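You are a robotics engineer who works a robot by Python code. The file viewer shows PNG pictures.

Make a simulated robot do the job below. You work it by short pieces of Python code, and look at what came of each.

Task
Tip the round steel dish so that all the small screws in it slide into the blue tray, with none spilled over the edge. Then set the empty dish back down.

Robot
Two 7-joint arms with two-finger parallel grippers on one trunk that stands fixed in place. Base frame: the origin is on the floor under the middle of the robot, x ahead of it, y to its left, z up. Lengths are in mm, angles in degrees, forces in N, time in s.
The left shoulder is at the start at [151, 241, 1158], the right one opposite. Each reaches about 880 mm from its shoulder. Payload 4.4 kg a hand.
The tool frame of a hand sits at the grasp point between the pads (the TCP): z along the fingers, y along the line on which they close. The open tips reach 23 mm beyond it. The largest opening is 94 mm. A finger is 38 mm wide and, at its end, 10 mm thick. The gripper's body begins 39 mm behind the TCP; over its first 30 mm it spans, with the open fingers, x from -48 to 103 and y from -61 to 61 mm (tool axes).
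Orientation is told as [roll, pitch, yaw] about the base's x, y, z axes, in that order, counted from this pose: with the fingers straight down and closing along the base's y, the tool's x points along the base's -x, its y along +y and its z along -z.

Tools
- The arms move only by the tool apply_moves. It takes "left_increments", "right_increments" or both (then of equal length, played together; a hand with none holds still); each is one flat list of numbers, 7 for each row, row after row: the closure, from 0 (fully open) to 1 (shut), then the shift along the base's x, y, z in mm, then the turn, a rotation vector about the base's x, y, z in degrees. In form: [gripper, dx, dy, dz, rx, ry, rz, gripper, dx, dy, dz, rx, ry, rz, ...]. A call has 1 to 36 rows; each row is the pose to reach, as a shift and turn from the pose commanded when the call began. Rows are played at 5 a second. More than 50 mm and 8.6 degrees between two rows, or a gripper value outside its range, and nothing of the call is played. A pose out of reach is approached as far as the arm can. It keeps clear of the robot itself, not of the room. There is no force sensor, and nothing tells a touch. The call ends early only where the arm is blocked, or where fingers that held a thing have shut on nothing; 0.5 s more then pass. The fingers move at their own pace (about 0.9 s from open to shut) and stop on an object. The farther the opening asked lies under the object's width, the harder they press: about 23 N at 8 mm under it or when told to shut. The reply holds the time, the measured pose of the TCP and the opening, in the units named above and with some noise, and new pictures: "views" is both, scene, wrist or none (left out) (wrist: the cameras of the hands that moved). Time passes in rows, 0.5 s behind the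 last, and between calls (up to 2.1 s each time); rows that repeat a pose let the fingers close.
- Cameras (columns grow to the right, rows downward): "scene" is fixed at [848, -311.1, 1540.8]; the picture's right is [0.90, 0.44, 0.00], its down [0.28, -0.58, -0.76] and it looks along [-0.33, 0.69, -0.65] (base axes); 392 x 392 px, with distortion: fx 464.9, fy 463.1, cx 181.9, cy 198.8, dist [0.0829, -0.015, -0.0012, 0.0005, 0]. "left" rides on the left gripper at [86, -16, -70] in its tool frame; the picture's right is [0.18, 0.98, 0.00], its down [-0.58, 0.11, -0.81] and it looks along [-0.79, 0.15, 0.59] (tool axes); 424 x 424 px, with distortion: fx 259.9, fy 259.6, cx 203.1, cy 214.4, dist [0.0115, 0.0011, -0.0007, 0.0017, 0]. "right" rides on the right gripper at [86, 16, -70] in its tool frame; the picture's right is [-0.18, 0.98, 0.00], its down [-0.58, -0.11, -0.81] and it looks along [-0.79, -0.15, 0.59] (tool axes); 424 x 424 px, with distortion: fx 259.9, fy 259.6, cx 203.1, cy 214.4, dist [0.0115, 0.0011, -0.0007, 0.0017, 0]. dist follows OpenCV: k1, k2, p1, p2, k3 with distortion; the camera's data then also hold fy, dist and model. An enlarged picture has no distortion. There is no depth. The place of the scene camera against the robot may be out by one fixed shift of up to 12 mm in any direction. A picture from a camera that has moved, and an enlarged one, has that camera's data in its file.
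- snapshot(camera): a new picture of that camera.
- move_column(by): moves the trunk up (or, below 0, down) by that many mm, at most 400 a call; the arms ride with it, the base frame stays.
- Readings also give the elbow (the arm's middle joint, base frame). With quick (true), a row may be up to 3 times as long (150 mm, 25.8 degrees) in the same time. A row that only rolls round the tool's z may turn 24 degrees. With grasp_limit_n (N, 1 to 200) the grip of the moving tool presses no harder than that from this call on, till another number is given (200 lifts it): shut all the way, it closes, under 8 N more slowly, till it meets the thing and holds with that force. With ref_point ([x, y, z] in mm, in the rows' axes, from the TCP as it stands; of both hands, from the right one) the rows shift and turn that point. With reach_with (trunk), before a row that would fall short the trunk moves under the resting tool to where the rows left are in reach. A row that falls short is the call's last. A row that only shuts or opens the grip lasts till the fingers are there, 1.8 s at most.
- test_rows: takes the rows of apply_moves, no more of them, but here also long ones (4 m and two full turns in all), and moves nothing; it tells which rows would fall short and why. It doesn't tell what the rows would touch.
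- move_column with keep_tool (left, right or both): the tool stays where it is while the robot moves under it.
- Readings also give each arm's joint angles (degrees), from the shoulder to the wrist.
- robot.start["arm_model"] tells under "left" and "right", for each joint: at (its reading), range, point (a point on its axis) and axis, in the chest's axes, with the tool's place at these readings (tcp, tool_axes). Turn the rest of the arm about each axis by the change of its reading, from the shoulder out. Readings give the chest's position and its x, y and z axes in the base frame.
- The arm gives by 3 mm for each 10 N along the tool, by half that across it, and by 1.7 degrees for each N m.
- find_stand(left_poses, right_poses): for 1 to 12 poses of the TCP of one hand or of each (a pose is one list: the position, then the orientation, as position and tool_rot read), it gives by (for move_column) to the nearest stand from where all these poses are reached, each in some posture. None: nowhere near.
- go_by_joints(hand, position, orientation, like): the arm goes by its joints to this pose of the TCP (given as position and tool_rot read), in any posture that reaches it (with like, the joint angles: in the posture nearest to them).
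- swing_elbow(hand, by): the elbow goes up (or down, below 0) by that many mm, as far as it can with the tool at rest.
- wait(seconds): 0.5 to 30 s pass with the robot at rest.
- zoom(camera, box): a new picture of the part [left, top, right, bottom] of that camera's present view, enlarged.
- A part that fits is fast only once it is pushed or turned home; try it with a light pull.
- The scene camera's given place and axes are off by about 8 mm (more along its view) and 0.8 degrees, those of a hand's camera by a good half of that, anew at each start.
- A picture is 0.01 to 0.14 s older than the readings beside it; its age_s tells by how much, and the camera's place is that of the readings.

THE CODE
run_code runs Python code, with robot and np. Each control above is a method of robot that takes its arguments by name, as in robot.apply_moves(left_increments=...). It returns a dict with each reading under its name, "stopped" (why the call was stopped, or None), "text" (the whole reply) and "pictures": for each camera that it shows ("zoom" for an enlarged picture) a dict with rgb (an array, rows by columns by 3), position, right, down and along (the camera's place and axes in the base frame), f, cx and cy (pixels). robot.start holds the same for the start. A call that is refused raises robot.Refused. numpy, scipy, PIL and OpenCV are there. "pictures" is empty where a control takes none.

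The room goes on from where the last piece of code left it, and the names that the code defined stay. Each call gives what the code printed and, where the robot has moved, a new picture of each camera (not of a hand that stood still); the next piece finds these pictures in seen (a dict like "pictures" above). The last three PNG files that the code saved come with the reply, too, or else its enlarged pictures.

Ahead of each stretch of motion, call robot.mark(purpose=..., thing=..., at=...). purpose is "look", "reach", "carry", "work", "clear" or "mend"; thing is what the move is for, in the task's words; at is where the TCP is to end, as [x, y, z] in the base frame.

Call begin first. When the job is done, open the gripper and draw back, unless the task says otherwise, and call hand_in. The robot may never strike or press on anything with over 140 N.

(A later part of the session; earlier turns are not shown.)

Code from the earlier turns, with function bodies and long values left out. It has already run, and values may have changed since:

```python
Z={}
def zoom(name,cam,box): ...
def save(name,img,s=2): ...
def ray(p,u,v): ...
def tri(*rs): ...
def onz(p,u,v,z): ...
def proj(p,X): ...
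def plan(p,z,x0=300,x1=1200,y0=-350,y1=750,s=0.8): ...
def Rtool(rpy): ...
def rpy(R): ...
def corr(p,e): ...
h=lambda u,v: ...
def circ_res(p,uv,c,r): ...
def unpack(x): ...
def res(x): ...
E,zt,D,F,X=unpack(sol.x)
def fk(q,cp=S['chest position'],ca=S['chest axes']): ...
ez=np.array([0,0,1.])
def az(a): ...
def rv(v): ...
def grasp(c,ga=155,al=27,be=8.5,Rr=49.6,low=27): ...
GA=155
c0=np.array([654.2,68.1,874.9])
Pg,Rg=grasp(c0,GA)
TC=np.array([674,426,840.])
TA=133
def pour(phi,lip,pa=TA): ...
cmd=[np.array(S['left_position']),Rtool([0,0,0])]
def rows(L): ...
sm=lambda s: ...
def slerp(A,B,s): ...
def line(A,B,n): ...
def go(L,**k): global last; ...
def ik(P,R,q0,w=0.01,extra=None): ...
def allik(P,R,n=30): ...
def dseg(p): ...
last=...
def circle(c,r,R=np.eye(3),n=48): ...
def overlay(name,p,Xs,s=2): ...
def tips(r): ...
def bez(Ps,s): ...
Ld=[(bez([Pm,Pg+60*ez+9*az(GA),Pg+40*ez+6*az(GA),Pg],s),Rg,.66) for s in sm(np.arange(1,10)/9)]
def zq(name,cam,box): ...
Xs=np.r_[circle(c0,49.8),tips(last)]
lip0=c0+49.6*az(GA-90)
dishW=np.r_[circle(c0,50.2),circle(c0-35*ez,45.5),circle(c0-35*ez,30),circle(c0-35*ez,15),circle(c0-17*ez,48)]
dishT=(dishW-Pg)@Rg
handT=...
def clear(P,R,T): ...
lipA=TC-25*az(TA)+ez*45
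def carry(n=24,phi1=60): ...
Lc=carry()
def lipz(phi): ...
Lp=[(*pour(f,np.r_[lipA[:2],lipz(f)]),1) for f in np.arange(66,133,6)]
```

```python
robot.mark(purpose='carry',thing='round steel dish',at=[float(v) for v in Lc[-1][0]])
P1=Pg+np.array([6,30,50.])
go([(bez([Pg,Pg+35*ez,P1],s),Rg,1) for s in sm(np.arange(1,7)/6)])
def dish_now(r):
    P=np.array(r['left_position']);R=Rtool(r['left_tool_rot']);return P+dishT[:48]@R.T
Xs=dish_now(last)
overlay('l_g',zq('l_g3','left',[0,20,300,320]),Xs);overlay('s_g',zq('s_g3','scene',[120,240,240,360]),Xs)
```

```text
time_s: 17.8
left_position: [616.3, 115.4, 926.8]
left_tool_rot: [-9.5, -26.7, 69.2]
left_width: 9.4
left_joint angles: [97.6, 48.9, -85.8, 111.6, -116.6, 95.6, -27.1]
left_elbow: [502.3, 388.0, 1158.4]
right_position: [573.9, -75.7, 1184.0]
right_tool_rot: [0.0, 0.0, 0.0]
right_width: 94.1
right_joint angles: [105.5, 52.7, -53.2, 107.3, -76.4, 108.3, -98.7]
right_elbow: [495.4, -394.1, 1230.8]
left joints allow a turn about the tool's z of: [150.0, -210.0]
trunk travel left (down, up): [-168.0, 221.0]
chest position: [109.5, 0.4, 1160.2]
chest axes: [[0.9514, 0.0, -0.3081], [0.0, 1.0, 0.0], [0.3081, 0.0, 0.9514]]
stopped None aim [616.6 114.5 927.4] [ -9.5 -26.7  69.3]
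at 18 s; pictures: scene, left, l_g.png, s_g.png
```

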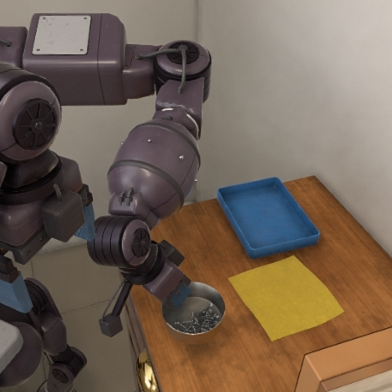

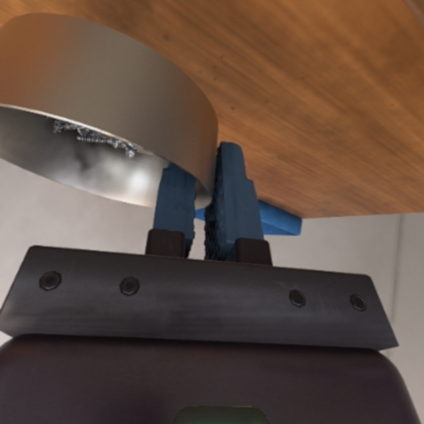

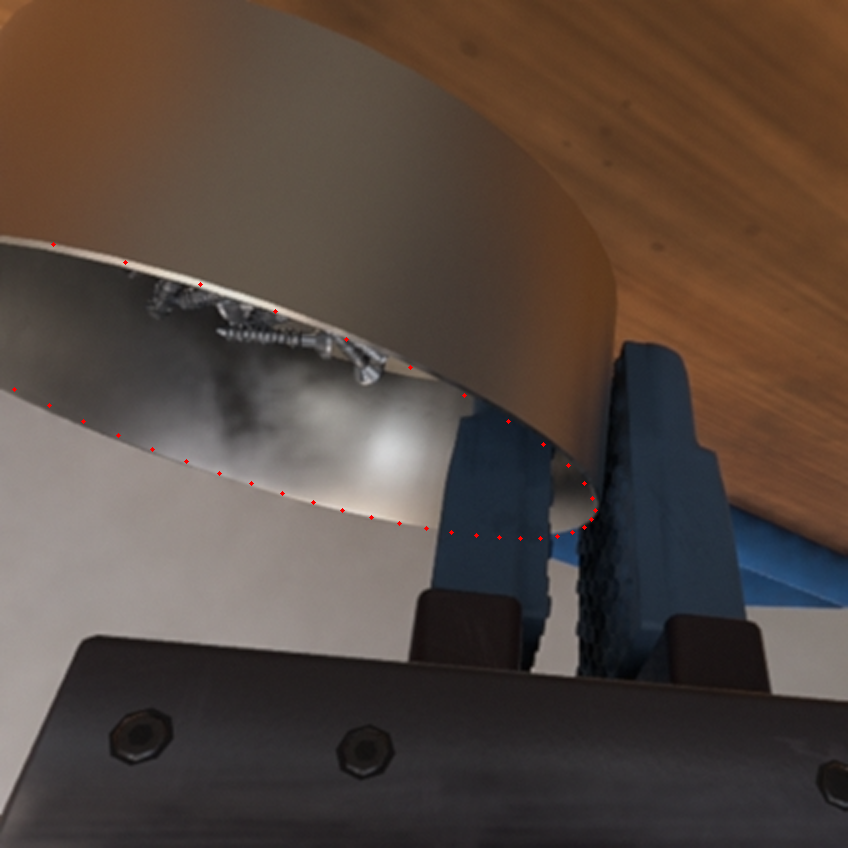

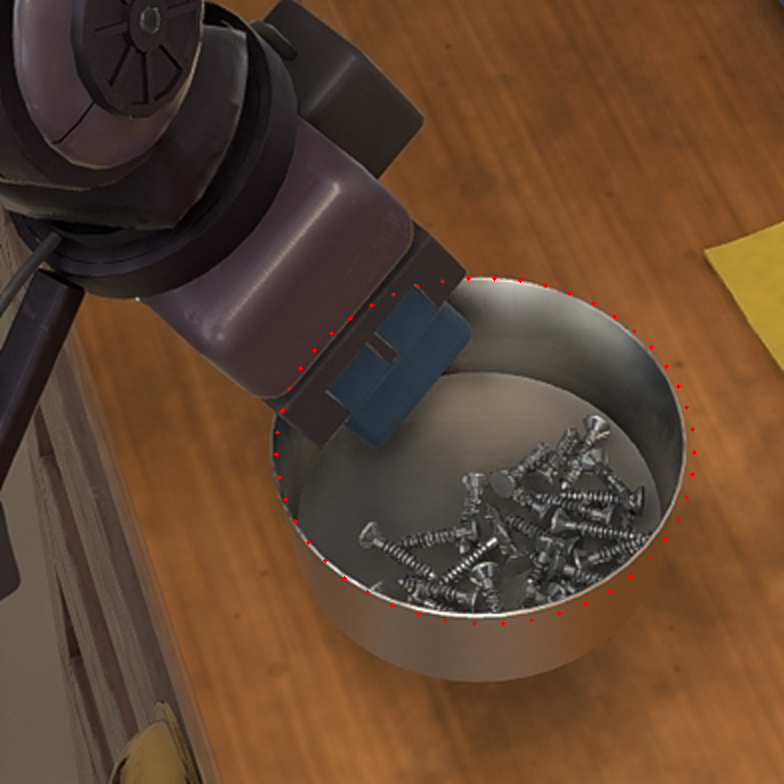

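```python
lip1=lip0+P1-Pg
def carry2(n=24,phi1=60):
    L=[]
    for i in range(1,n+1):
        u=i/n
        xy=lip1+(lipA-lip1)*sm(np.clip(u/.6,0,1))
        z=lip1[2]+(lipA[2]-5-lip1[2])*sm(np.clip((u-.45)/.55,0,1))
        phi=phi1*sm(np.clip((u-.35)/.65,0,1));pa=GA-90+(TA-GA+90)*sm(np.clip(u/.7,0,1))
        L.append((*pour(phi,np.r_[xy[:2],z],pa),1))
    return L
Lc=carry2()
print(np.min([clear(P,R,dishT) for P,R,g in Lc],0))
t=robot.test_rows(left_increments=rows(Lc+Lp))['text'];print(t)
if 'every row' in t:
    robot.mark(purpose='carry',thing='round steel dish',at=[float(v) for v in Lc[-1][0]])
    go(Lc)
    Xs=dish_now(last)
    overlay('l_g',zq('l_g4','left',[0,20,300,320]),Xs);overlay('s_g',zq('s_g4','scene',[160,110,330,280]),Xs)
```

```text
[20.4 23.1]
every row is in reach
time_s: 22.9
left_position: [673.2, 359.9, 925.8]
left_tool_rot: [-5.1, 33.3, 137.4]
left_width: 9.5
left_joint angles: [67.8, 86.3, -63.9, 105.5, -95.5, 39.1, -2.7]
left_elbow: [313.4, 577.3, 1168.2]
right_position: [573.8, -75.7, 1184.0]
right_tool_rot: [0.0, 0.0, 0.0]
right_width: 94.1
right_joint angles: [105.5, 52.7, -53.2, 107.3, -76.4, 108.3, -98.7]
right_elbow: [495.4, -394.1, 1230.8]
left joints allow a turn about the tool's z of: [170.0, -170.0]
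trunk travel left (down, up): [-168.0, 221.0]
chest position: [109.3, 0.5, 1160.3]
chest axes: [[0.9515, -0.0001, -0.3077], [0.0, 1.0, -0.0001], [0.3077, 0.0001, 0.9515]]
stopped None aim [673.8 358.2 927.3] [ -5.1  33.2 137.6]
at 23 s; pictures: scene, left, l_g.png, s_g.png
```

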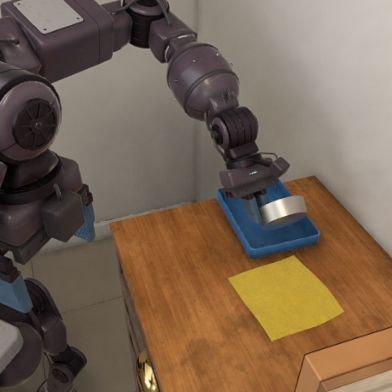

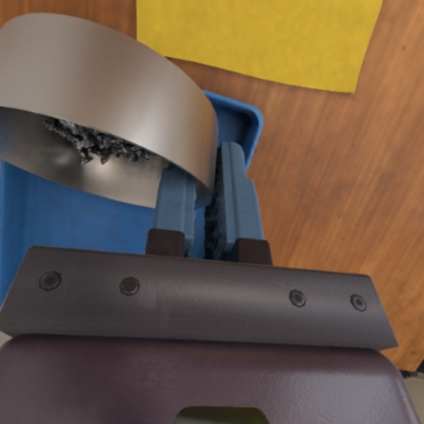

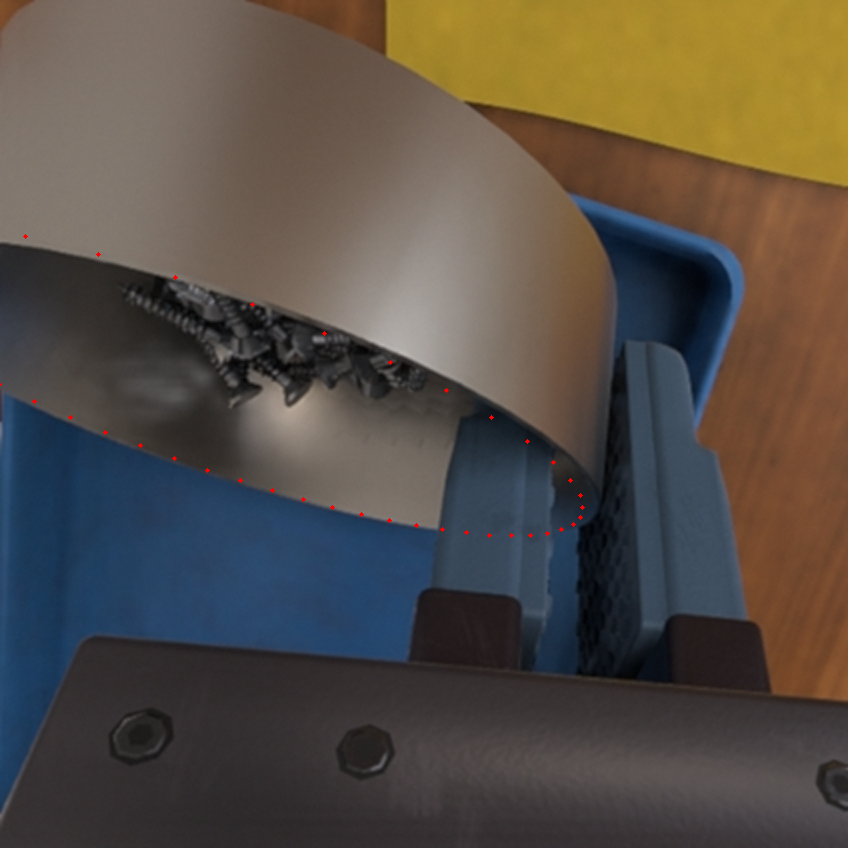

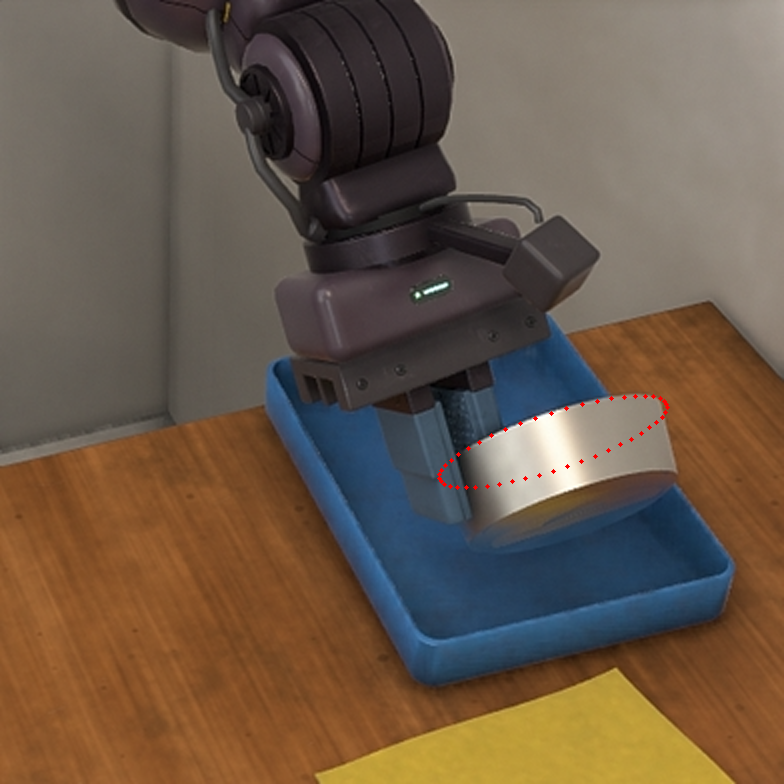

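```python
from scipy.interpolate import PchipInterpolator as PC
lz=PC([60,80,100,108,115,125,135,145],[880,869,866,871,882,902,926,952])
ph=PC([0,1,7,14,21,24],[60,62,88,105,120,124])(np.arange(1,25))
Lp=[(*pour(f,np.r_[lipA[:2],lz(f)]),1) for f in ph]
print(ph,np.min([clear(P,R,dishT) for P,R,g in Lp],0),np.min([clear(P,R,handT) for P,R,g in Lp],0))
t=robot.test_rows(left_increments=rows(Lp))['text'];print(t)
if 'every row' in t:
    robot.mark(purpose='work',thing='small screws into the blue tray',at=[float(v) for v in Lp[-1][0]])
    go(Lp)
    save('l_g',zq('l_g5','left',[0,20,300,320]));save('s_g',zq('s_g5','scene',[185,135,325,275]))
```

```text
[ 62.   65.2  69.6  74.5  79.6  84.2  88.   91.   93.6  96.1  98.4 100.6 102.8 105.  107.3 109.6 112.  114.2 116.3 118.3 120.  121.5 122.8 124. ] [31.9 22.1] [10.9 34.5]
every row is in reach
time_s: 28.4
left_position: [635.4, 398.9, 940.7]
left_tool_rot: [145.9, 81.6, -73.8]
left_width: 9.4
left_joint angles: [13.9, 48.1, 6.8, 100.3, -40.5, 31.9, -82.7]
left_elbow: [164.0, 521.0, 902.7]
right_position: [573.9, -75.8, 1183.9]
right_tool_rot: [0.0, 0.0, 0.0]
right_width: 94.1
right_joint angles: [105.6, 52.7, -53.1, 107.3, -76.3, 108.4, -98.6]
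right_elbow: [492.4, -393.8, 1227.7]
left joints allow a turn about the tool's z of: [110.0, -330.0]
trunk travel left (down, up): [-168.0, 221.0]
chest position: [110.8, 0.3, 1160.9]
chest axes: [[0.9508, 0.0, -0.3097], [0.0, 1.0, 0.0], [0.3097, 0.0, 0.9508]]
stopped None aim [635.4 399.3 942.5] [144.6  81.8 -75. ]
at 28 s; pictures: scene, left, l_g.png, s_g.png
```

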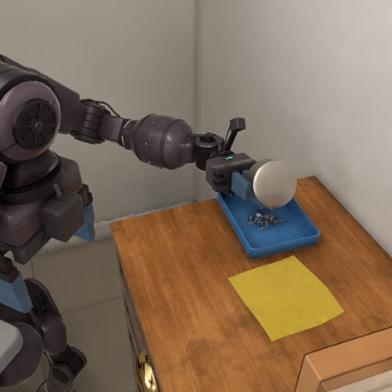

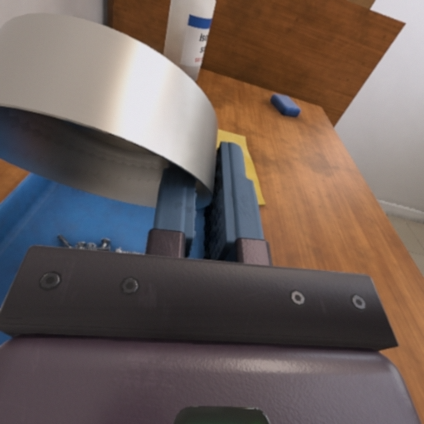

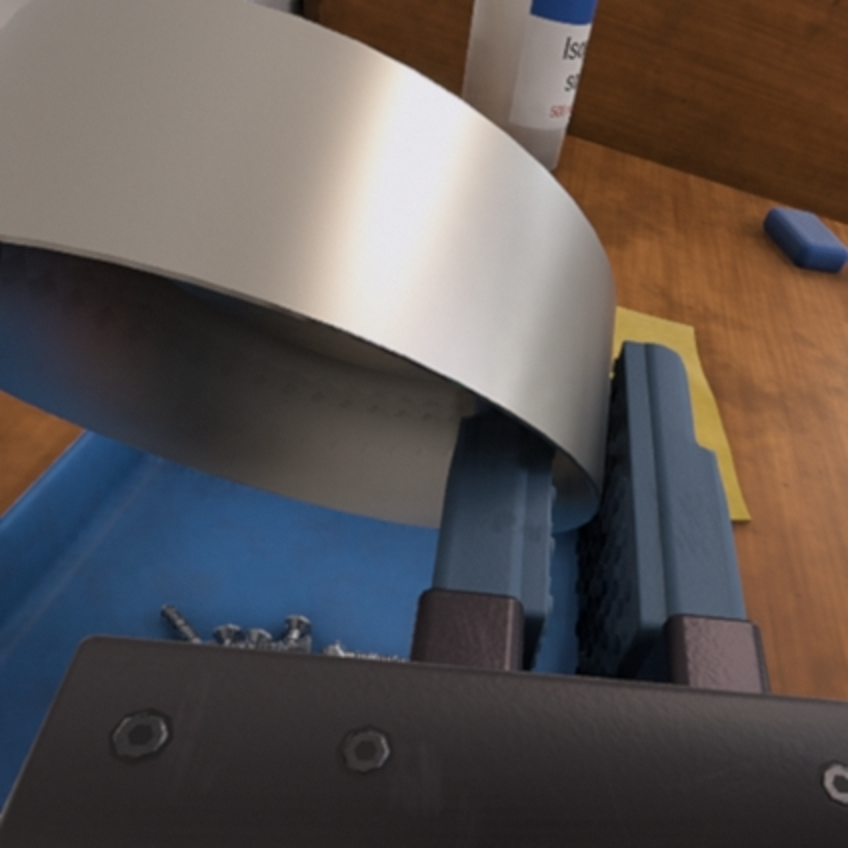

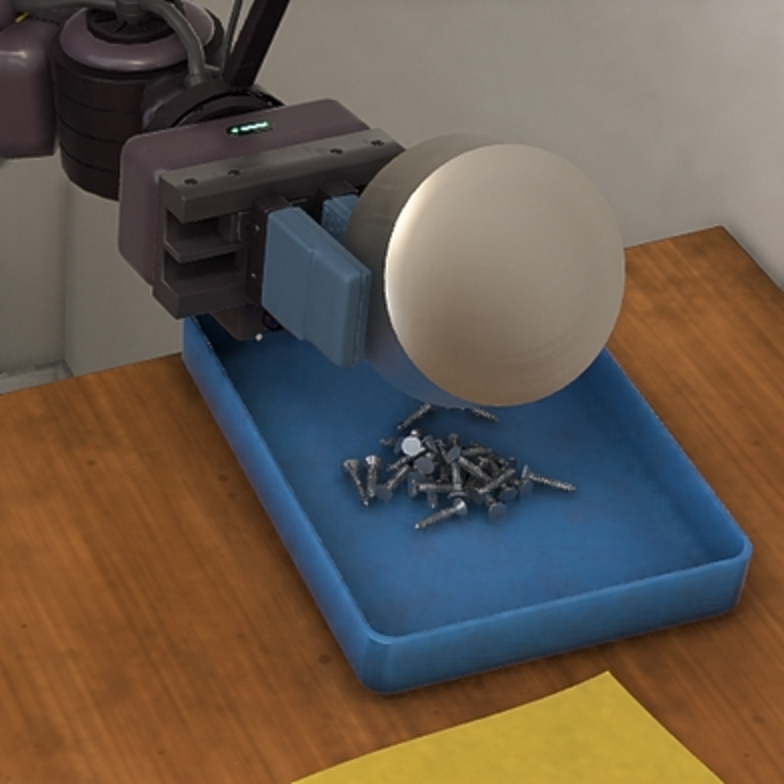

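```python
def sim(L,q):
    q=np.array(q,float)
    for i,(P,R,g) in enumerate(L):
        q,e=ik(P,R,q,w=.05)
        if i%3==2 or i==len(L)-1: J=fk(q)[2];print(i,q,round(e,1),'elbow',J[3],'wrist',J[5])
    return q
print('forward check');sim(Lp,[67.8, 86.3, -63.9, 105.5, -95.5, 39.1, -2.7])
Lb=[];n=20
lipB=np.array([689,380,925.]);lipE=np.r_[lipA[:2],lz(124)]
for i in range(1,n+1):
    u=i/n;phi=124+(15-124)*sm(u)
    lip=lipE+(lipB-lipE)*np.array([sm(np.clip((u-.5)/.5,0,1))]*2+[sm(u)])
    Lb.append((*pour(phi,lip,TA-10*sm(np.clip((u-.5)/.5,0,1))),1))
print('back');sim(Lb,last['left_joint angles'])
print(np.min([clear(P,R,dishT) for P,R,g in Lb],0),np.min([clear(P,R,handT) for P,R,g in Lb],0))
print(robot.test_rows(left_increments=rows(Lb))['text'])
```

```text
forward check
2 [ 62.8  89.  -62.5 106.9 -92.   26.5  -6.1] 0.0 elbow [ 296.2  587.8 1166.3] wrist [ 578.8  428.6 1042.9]
5 [ 46.4  89.  -49.7 106.8 -70.9  11.8 -29.8] 0.1 elbow [ 264.6  599.1 1143.3] wrist [ 551.6  457.6 1008.8]
8 [ 26.7  80.3 -25.5 105.1 -58.3  14.  -49.7] 0.0 elbow [ 227.8  600.8 1075.8] wrist [537.2 473.3 983.8]
11 [ 19.1  71.1 -13.3 103.6 -54.4  18.3 -59.7] 0.0 elbow [ 202.6  589.2 1019.5] wrist [528.3 482.9 964. ]
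14 [ 15.7  62.8  -5.1 102.4 -51.4  22.8 -67.3] 0.0 elbow [184.4 570.4 972.8] wrist [521.3 490.4 948.3]
17 [ 14.2  55.6   1.3 101.5 -48.3  27.3 -73.4] 0.0 elbow [172.6 548.3 935.2] wrist [515.8 496.4 936.7]
20 [ 13.9  50.2   5.5 100.9 -45.7  30.7 -77.5] 0.0 elbow [167.2 528.8 909.5] wrist [512.5 499.8 928.7]
23 [ 14.   46.9   8.1 100.5 -43.9  33.  -80. ] 0.0 elbow [165.5 515.2 894.3] wrist [511.1 501.4 923.8]
back
2 [ 13.8  56.1   2.4 102.6 -42.8  26.7 -76.7] 0.0 elbow [170.9 551.1 938.9] wrist [513.8 498.4 947.2]
5 [ 20.7  78.7 -15.3 106.6 -47.1  15.1 -60. ] 0.0 elbow [ 208.9  602.7 1066.6] wrist [ 528.5  482.8 1003.6]
8 [ 50.7  91.2 -46.8 108.9 -84.1  23.2 -13.2] 0.1 elbow [ 267.6  598.2 1164. ] wrist [ 563.3  445.4 1065.4]
11 [ 65.8  83.9 -52.9 105.5 -96.   55.1  -3.1] 0.0 elbow [ 323.8  575.1 1154.2] wrist [ 613.1  389.8 1104.5]
14 [ 76.5  74.9 -60.1 100.3 -99.9  78.8  -4. ] 0.0 elbow [ 381.7  538.8 1145.5] wrist [ 655.3  328.1 1111.4]
17 [  81.8   68.9  -65.6   97.1 -102.7   91.5   -5.8] 0.0 elbow [ 415.9  509.4 1141.7] wrist [ 675.3  282.3 1101.6]
19 [  82.8   67.6  -66.8   96.5 -103.3   94.    -6.4] 0.0 elbow [ 422.7  502.7 1140.9] wrist [ 678.3  271.9 1098. ]
[29.2 49.3] [12.8 36.7]
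every row is in reach
at 28 s; pictures: scene
```

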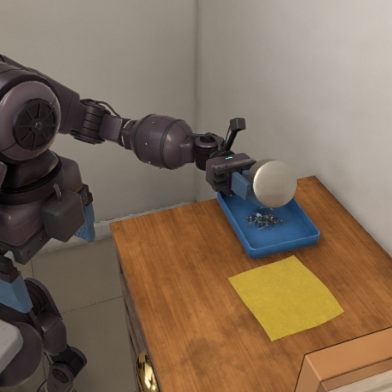

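```python
robot.mark(purpose='carry',thing='empty steel dish',at=[float(v) for v in Pg])
go(Lb)
save('l_g',zq('l_g6','left',[0,20,300,320]));overlay('s_g',zq('s_g6','scene',[200,150,335,285]),dish_now(last))
```

```text
time_s: 32.6
left_position: [677.5, 312.8, 940.8]
left_tool_rot: [-8.6, -11.9, 127.1]
left_width: 9.0
left_joint angles: [85.7, 68.1, -71.3, 96.4, -101.8, 91.7, -5.7]
left_elbow: [426.0, 500.1, 1154.7]
right_position: [574.1, -75.8, 1183.8]
right_tool_rot: [0.0, 0.0, 0.0]
right_width: 94.1
right_joint angles: [105.6, 52.7, -53.1, 107.3, -76.3, 108.4, -98.6]
right_elbow: [492.4, -393.8, 1227.7]
left joints allow a turn about the tool's z of: [160.0, -180.0]
trunk travel left (down, up): [-168.0, 221.0]
chest position: [110.8, 0.3, 1161.0]
chest axes: [[0.951, 0.0, -0.3093], [0.0, 1.0, 0.0], [0.3093, 0.0, 0.951]]
stopped None aim [677.7 312.2 941.1] [ -8.4 -11.7 126.9]
at 33 s; pictures: scene, left, l_g.png, s_g.png
```

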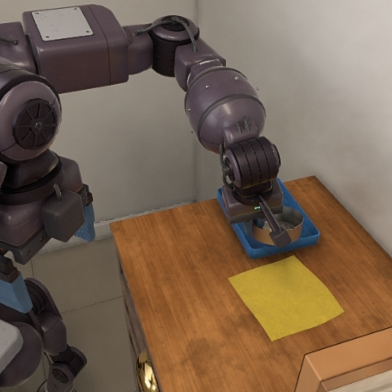

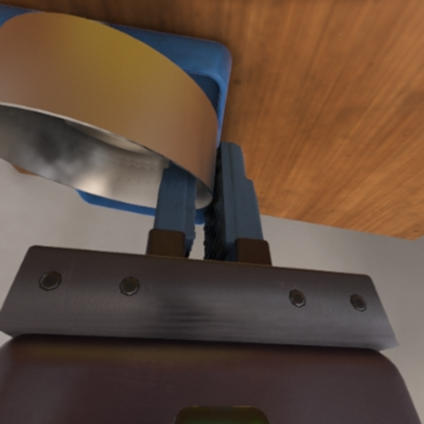

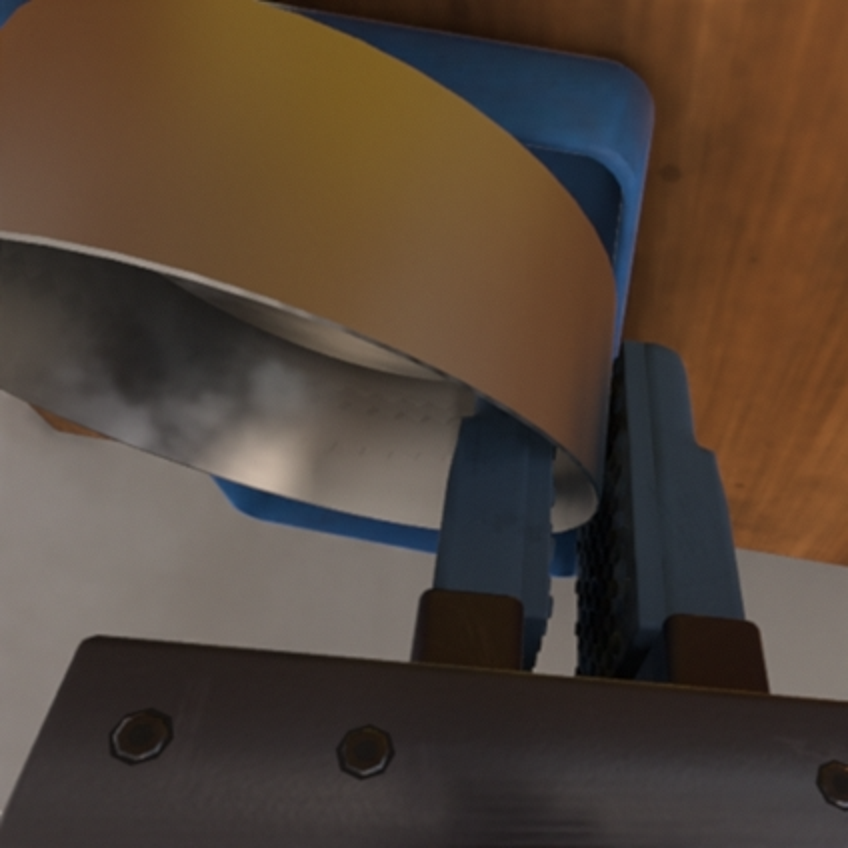

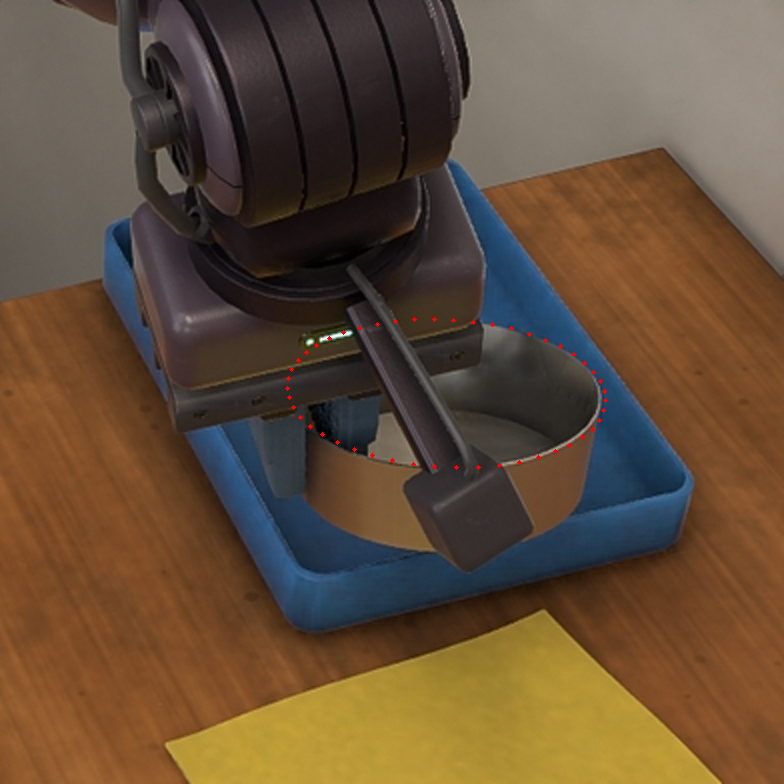

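```python
Pe=Pg+np.array([4,4,0.]);A=cmd[0].copy();RA=cmd[1].copy();n=17
Lr=[(bez([A,np.r_[Pe[:2]+(A[:2]-Pe[:2])*.4,935],Pe+50*ez,Pe+18*ez,Pe],sm(i/n)),slerp(RA,Rg,sm(min(i/13,1))),1) for i in range(1,n+1)]
print(np.round([np.linalg.norm(a[0]-b[0]) for a,b in zip(Lr,Lr[1:])]),[clear(P,R,dishT)[0] for P,R,g in Lr[:8]])
sim(Lr,last['left_joint angles'])
t=robot.test_rows(left_increments=rows(Lr))['text'];print(t)
if 'every row' in t:
    robot.mark(purpose='carry',thing='empty steel dish',at=[float(v) for v in Pe])
    go(Lr)
    Xs=circle(c0+[3,4,0],49.8)
    overlay('l_g',zq('l_g7','left',[0,20,300,320]),Xs);overlay('s_g',zq('s_g7','scene',[110,272,230,392]),Xs);save('s_t',zq('s_t7','scene',[205,160,335,290]))
```

```text
[15. 23. 28. 31. 31. 28. 24. 19. 15. 11.  8.  6.  5.  4.  2.  1.] [np.float64(28.0), np.float64(25.2), np.float64(23.0), np.float64(22.5), np.float64(34.4), np.float64(53.9), np.float64(73.5), np.float64(91.4)]
2 [  87.2   65.1  -72.6  100.6 -104.1   93.6   -6.2] 0.0 elbow [ 439.5  485.4 1150.1] wrist [ 660.9  224.  1094.3]
5 [  90.7   56.4  -76.5  106.  -109.3   97.1   -9.7] 0.0 elbow [ 474.5  437.7 1141.3] wrist [ 621.9  129.  1082.8]
8 [  93.6   47.9  -81.4  108.  -115.1   98.1  -17.9] 0.0 elbow [ 500.7  386.9 1133.3] wrist [ 584.7   57.8 1061.8]
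11 [  94.2   44.1  -85.2  108.1 -119.7   96.4  -25.1] 0.0 elbow [ 508.9  364.4 1126. ] wrist [ 565.9   33.6 1037.7]
14 [  93.3   43.1  -86.2  107.3 -121.2   95.4  -25.4] 0.0 elbow [ 509.3  360.1 1118. ] wrist [ 564.1   30.8 1022.9]
16 [  93.1   43.   -86.4  107.1 -121.5   95.2  -25.4] 0.0 elbow [ 509.2  359.7 1116.4] wrist [ 564.1   30.8 1020. ]
every row is in reach
time_s: 36.2
left_position: [614.3, 89.6, 877.3]
left_tool_rot: [-9.7, -26.4, 69.5]
left_width: 9.0
left_joint angles: [93.2, 43.0, -86.4, 106.9, -121.5, 94.9, -25.3]
left_elbow: [510.2, 359.5, 1115.7]
right_position: [573.6, -75.8, 1184.2]
right_tool_rot: [0.0, -0.1, 0.0]
right_width: 94.1
right_joint angles: [105.6, 52.7, -53.1, 107.3, -76.3, 108.4, -98.6]
right_elbow: [492.4, -393.8, 1227.7]
left joints allow a turn about the tool's z of: [160.0, -210.0]
trunk travel left (down, up): [-168.0, 221.0]
chest position: [110.5, 0.3, 1161.0]
chest axes: [[0.951, 0.0, -0.3093], [0.0, 1.0, 0.0], [0.3093, 0.0, 0.951]]
stopped None aim [614.6  88.5 877.4] [ -9.5 -26.7  69.3]
at 36 s; pictures: scene, left, l_g.png, s_g.png, s_t.png
```

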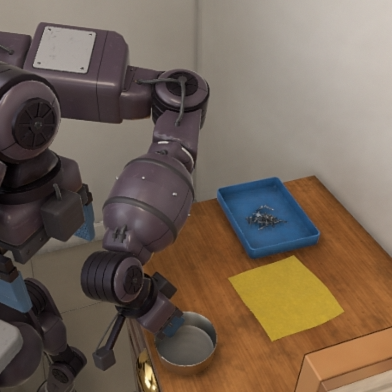

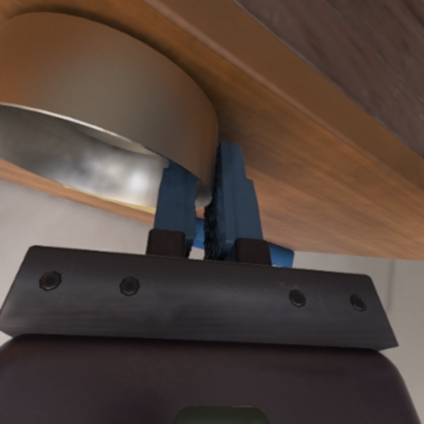

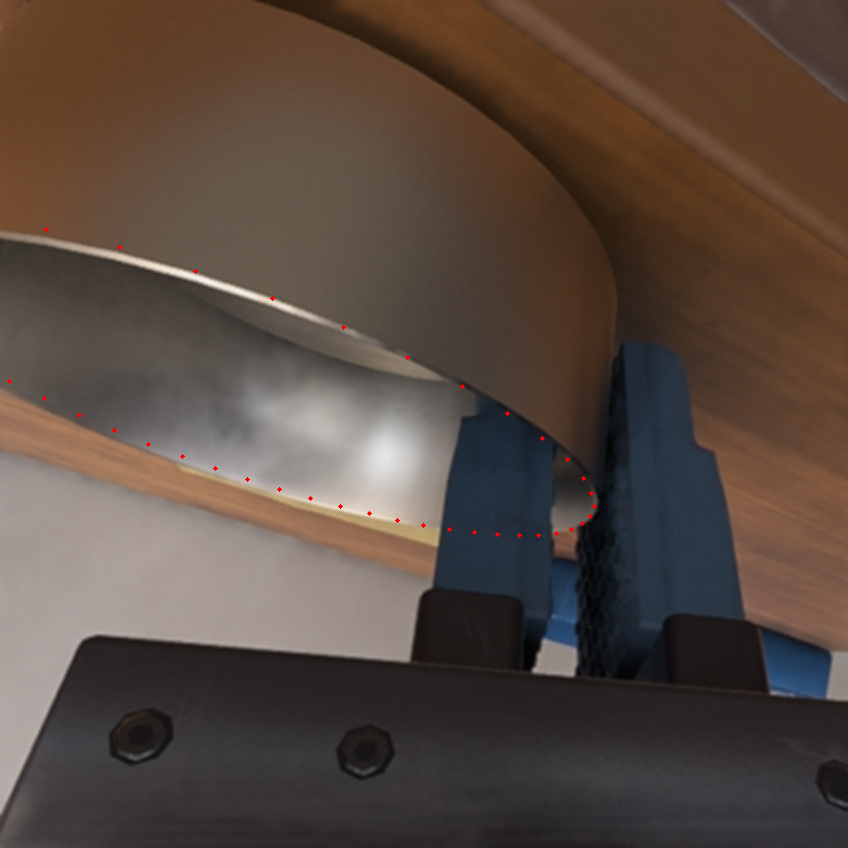

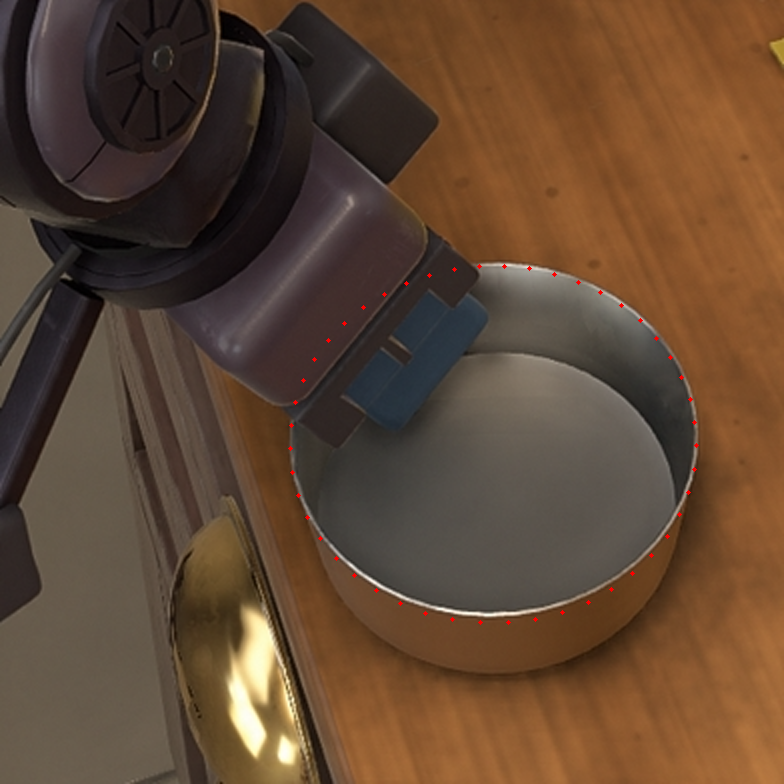

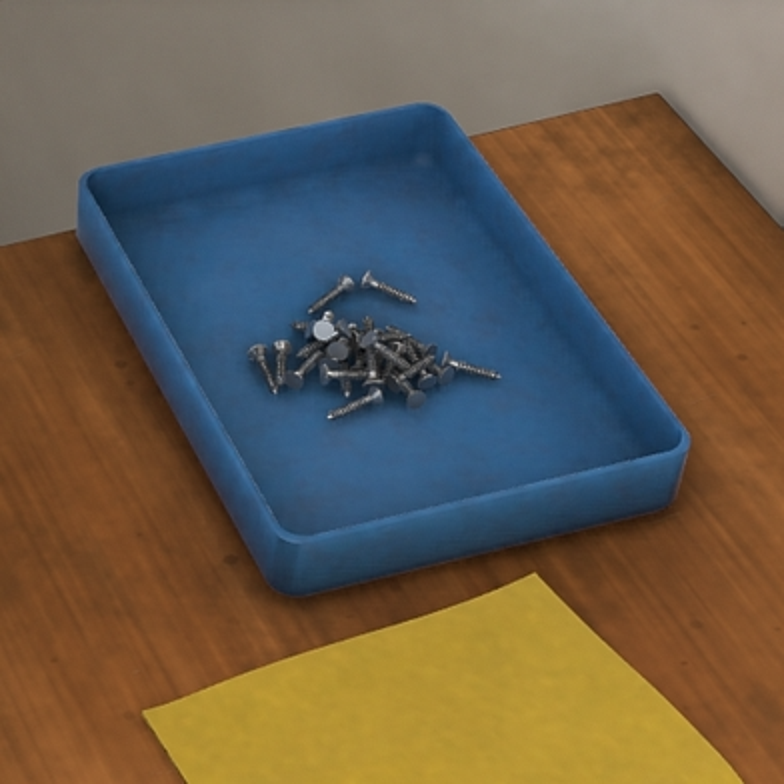

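```python
Pf=np.array([560,220,1020.]);Rf=Rtool([-4,-14,69]);n=10
Lo=[(Pe,Rg,.66)]+[(bez([Pe,Pe+60*ez+8*az(GA),Pe+95*ez+14*az(GA),Pf],sm(i/n)),slerp(Rg,Rf,sm(np.clip((i-3)/7,0,1))),.66*(1-np.clip((i-4)/5,0,1))) for i in range(1,n+1)]
print(np.round([np.linalg.norm(a[0]-b[0]) for a,b in zip(Lo,Lo[1:])]))
t=robot.test_rows(left_increments=rows(Lo))['text'];print(t)
if 'every row' in t:
    robot.mark(purpose='clear',thing='empty steel dish',at=[float(v) for v in Pf])
    go(Lo)
    save('r_e',zq('r_e','right',[240,0,424,184]));save('s_e',zq('s_e','scene',[135,295,230,390]));save('s_t',zq('s_t8','scene',[185,150,385,350]))
```

```text
[ 5. 13. 18. 21. 24. 29. 34. 35. 28. 12.]
every row is in reach
time_s: 39.5
left_position: [558.6, 219.0, 1019.4]
left_tool_rot: [-4.0, -14.2, 68.9]
left_width: 94.1
left_joint angles: [95.9, 73.6, -72.8, 126.6, -97.9, 93.2, -36.6]
left_elbow: [413.7, 505.5, 1206.3]
right_position: [574.0, -75.6, 1183.8]
right_tool_rot: [0.0, 0.0, 0.0]
right_width: 94.1
right_joint angles: [105.8, 52.7, -53.0, 107.4, -76.2, 108.5, -98.5]
right_elbow: [494.0, -391.0, 1227.8]
left joints allow a turn about the tool's z of: [130.0, -210.0]
trunk travel left (down, up): [-168.0, 221.0]
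chest position: [111.1, 0.4, 1158.8]
chest axes: [[0.95, 0.0001, -0.3121], [-0.0001, 1.0, 0.0], [0.3121, 0.0, 0.95]]
stopped None aim [ 560.  220. 1020.] [ -4. -14.  69.]
at 40 s; pictures: scene, left, r_e.png, s_e.png, s_t.png
```

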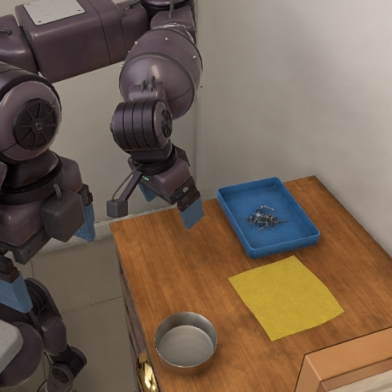

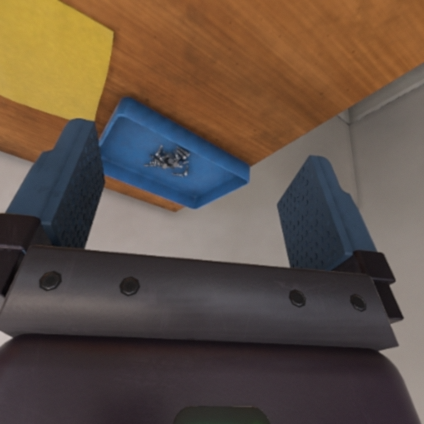

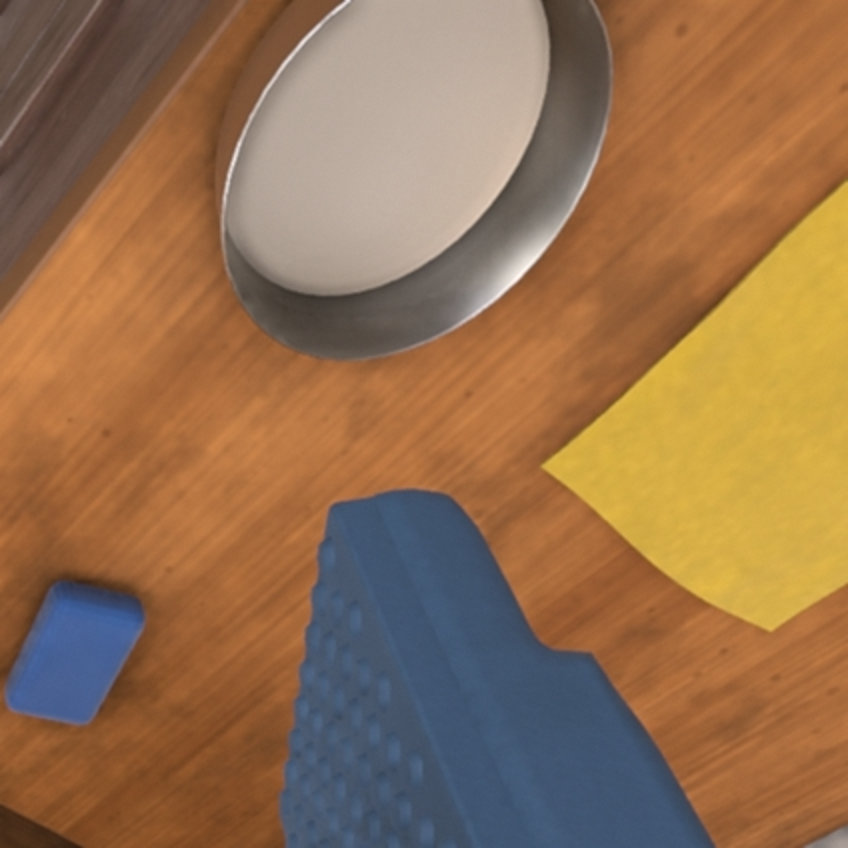

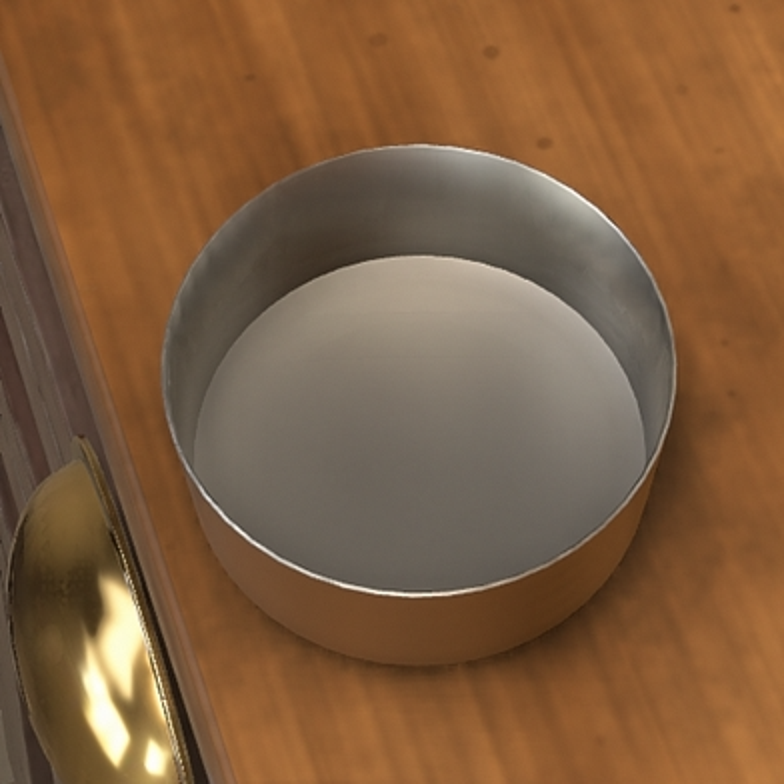

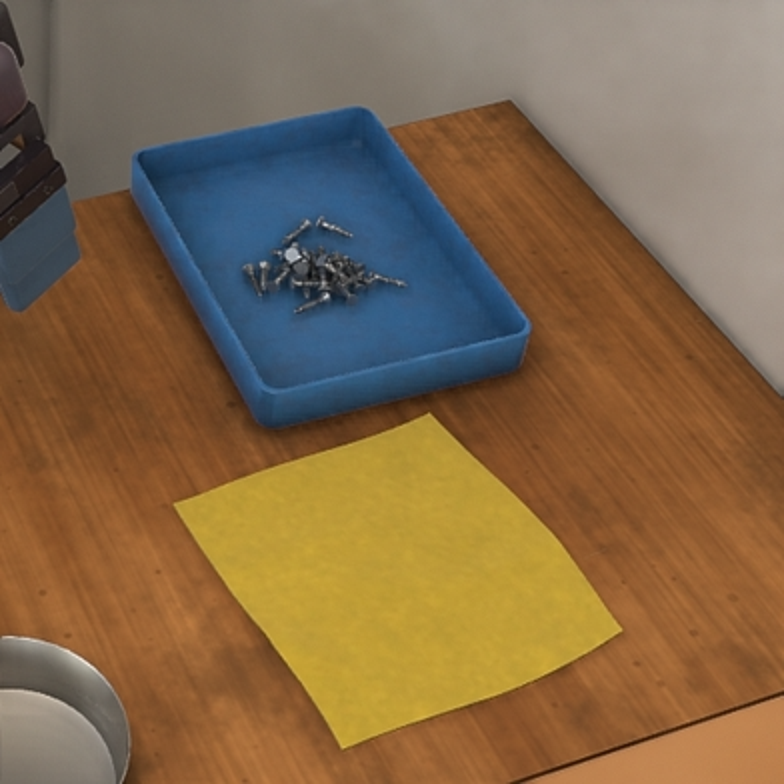

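Request:
hand_in()

```text
Handed in.
```

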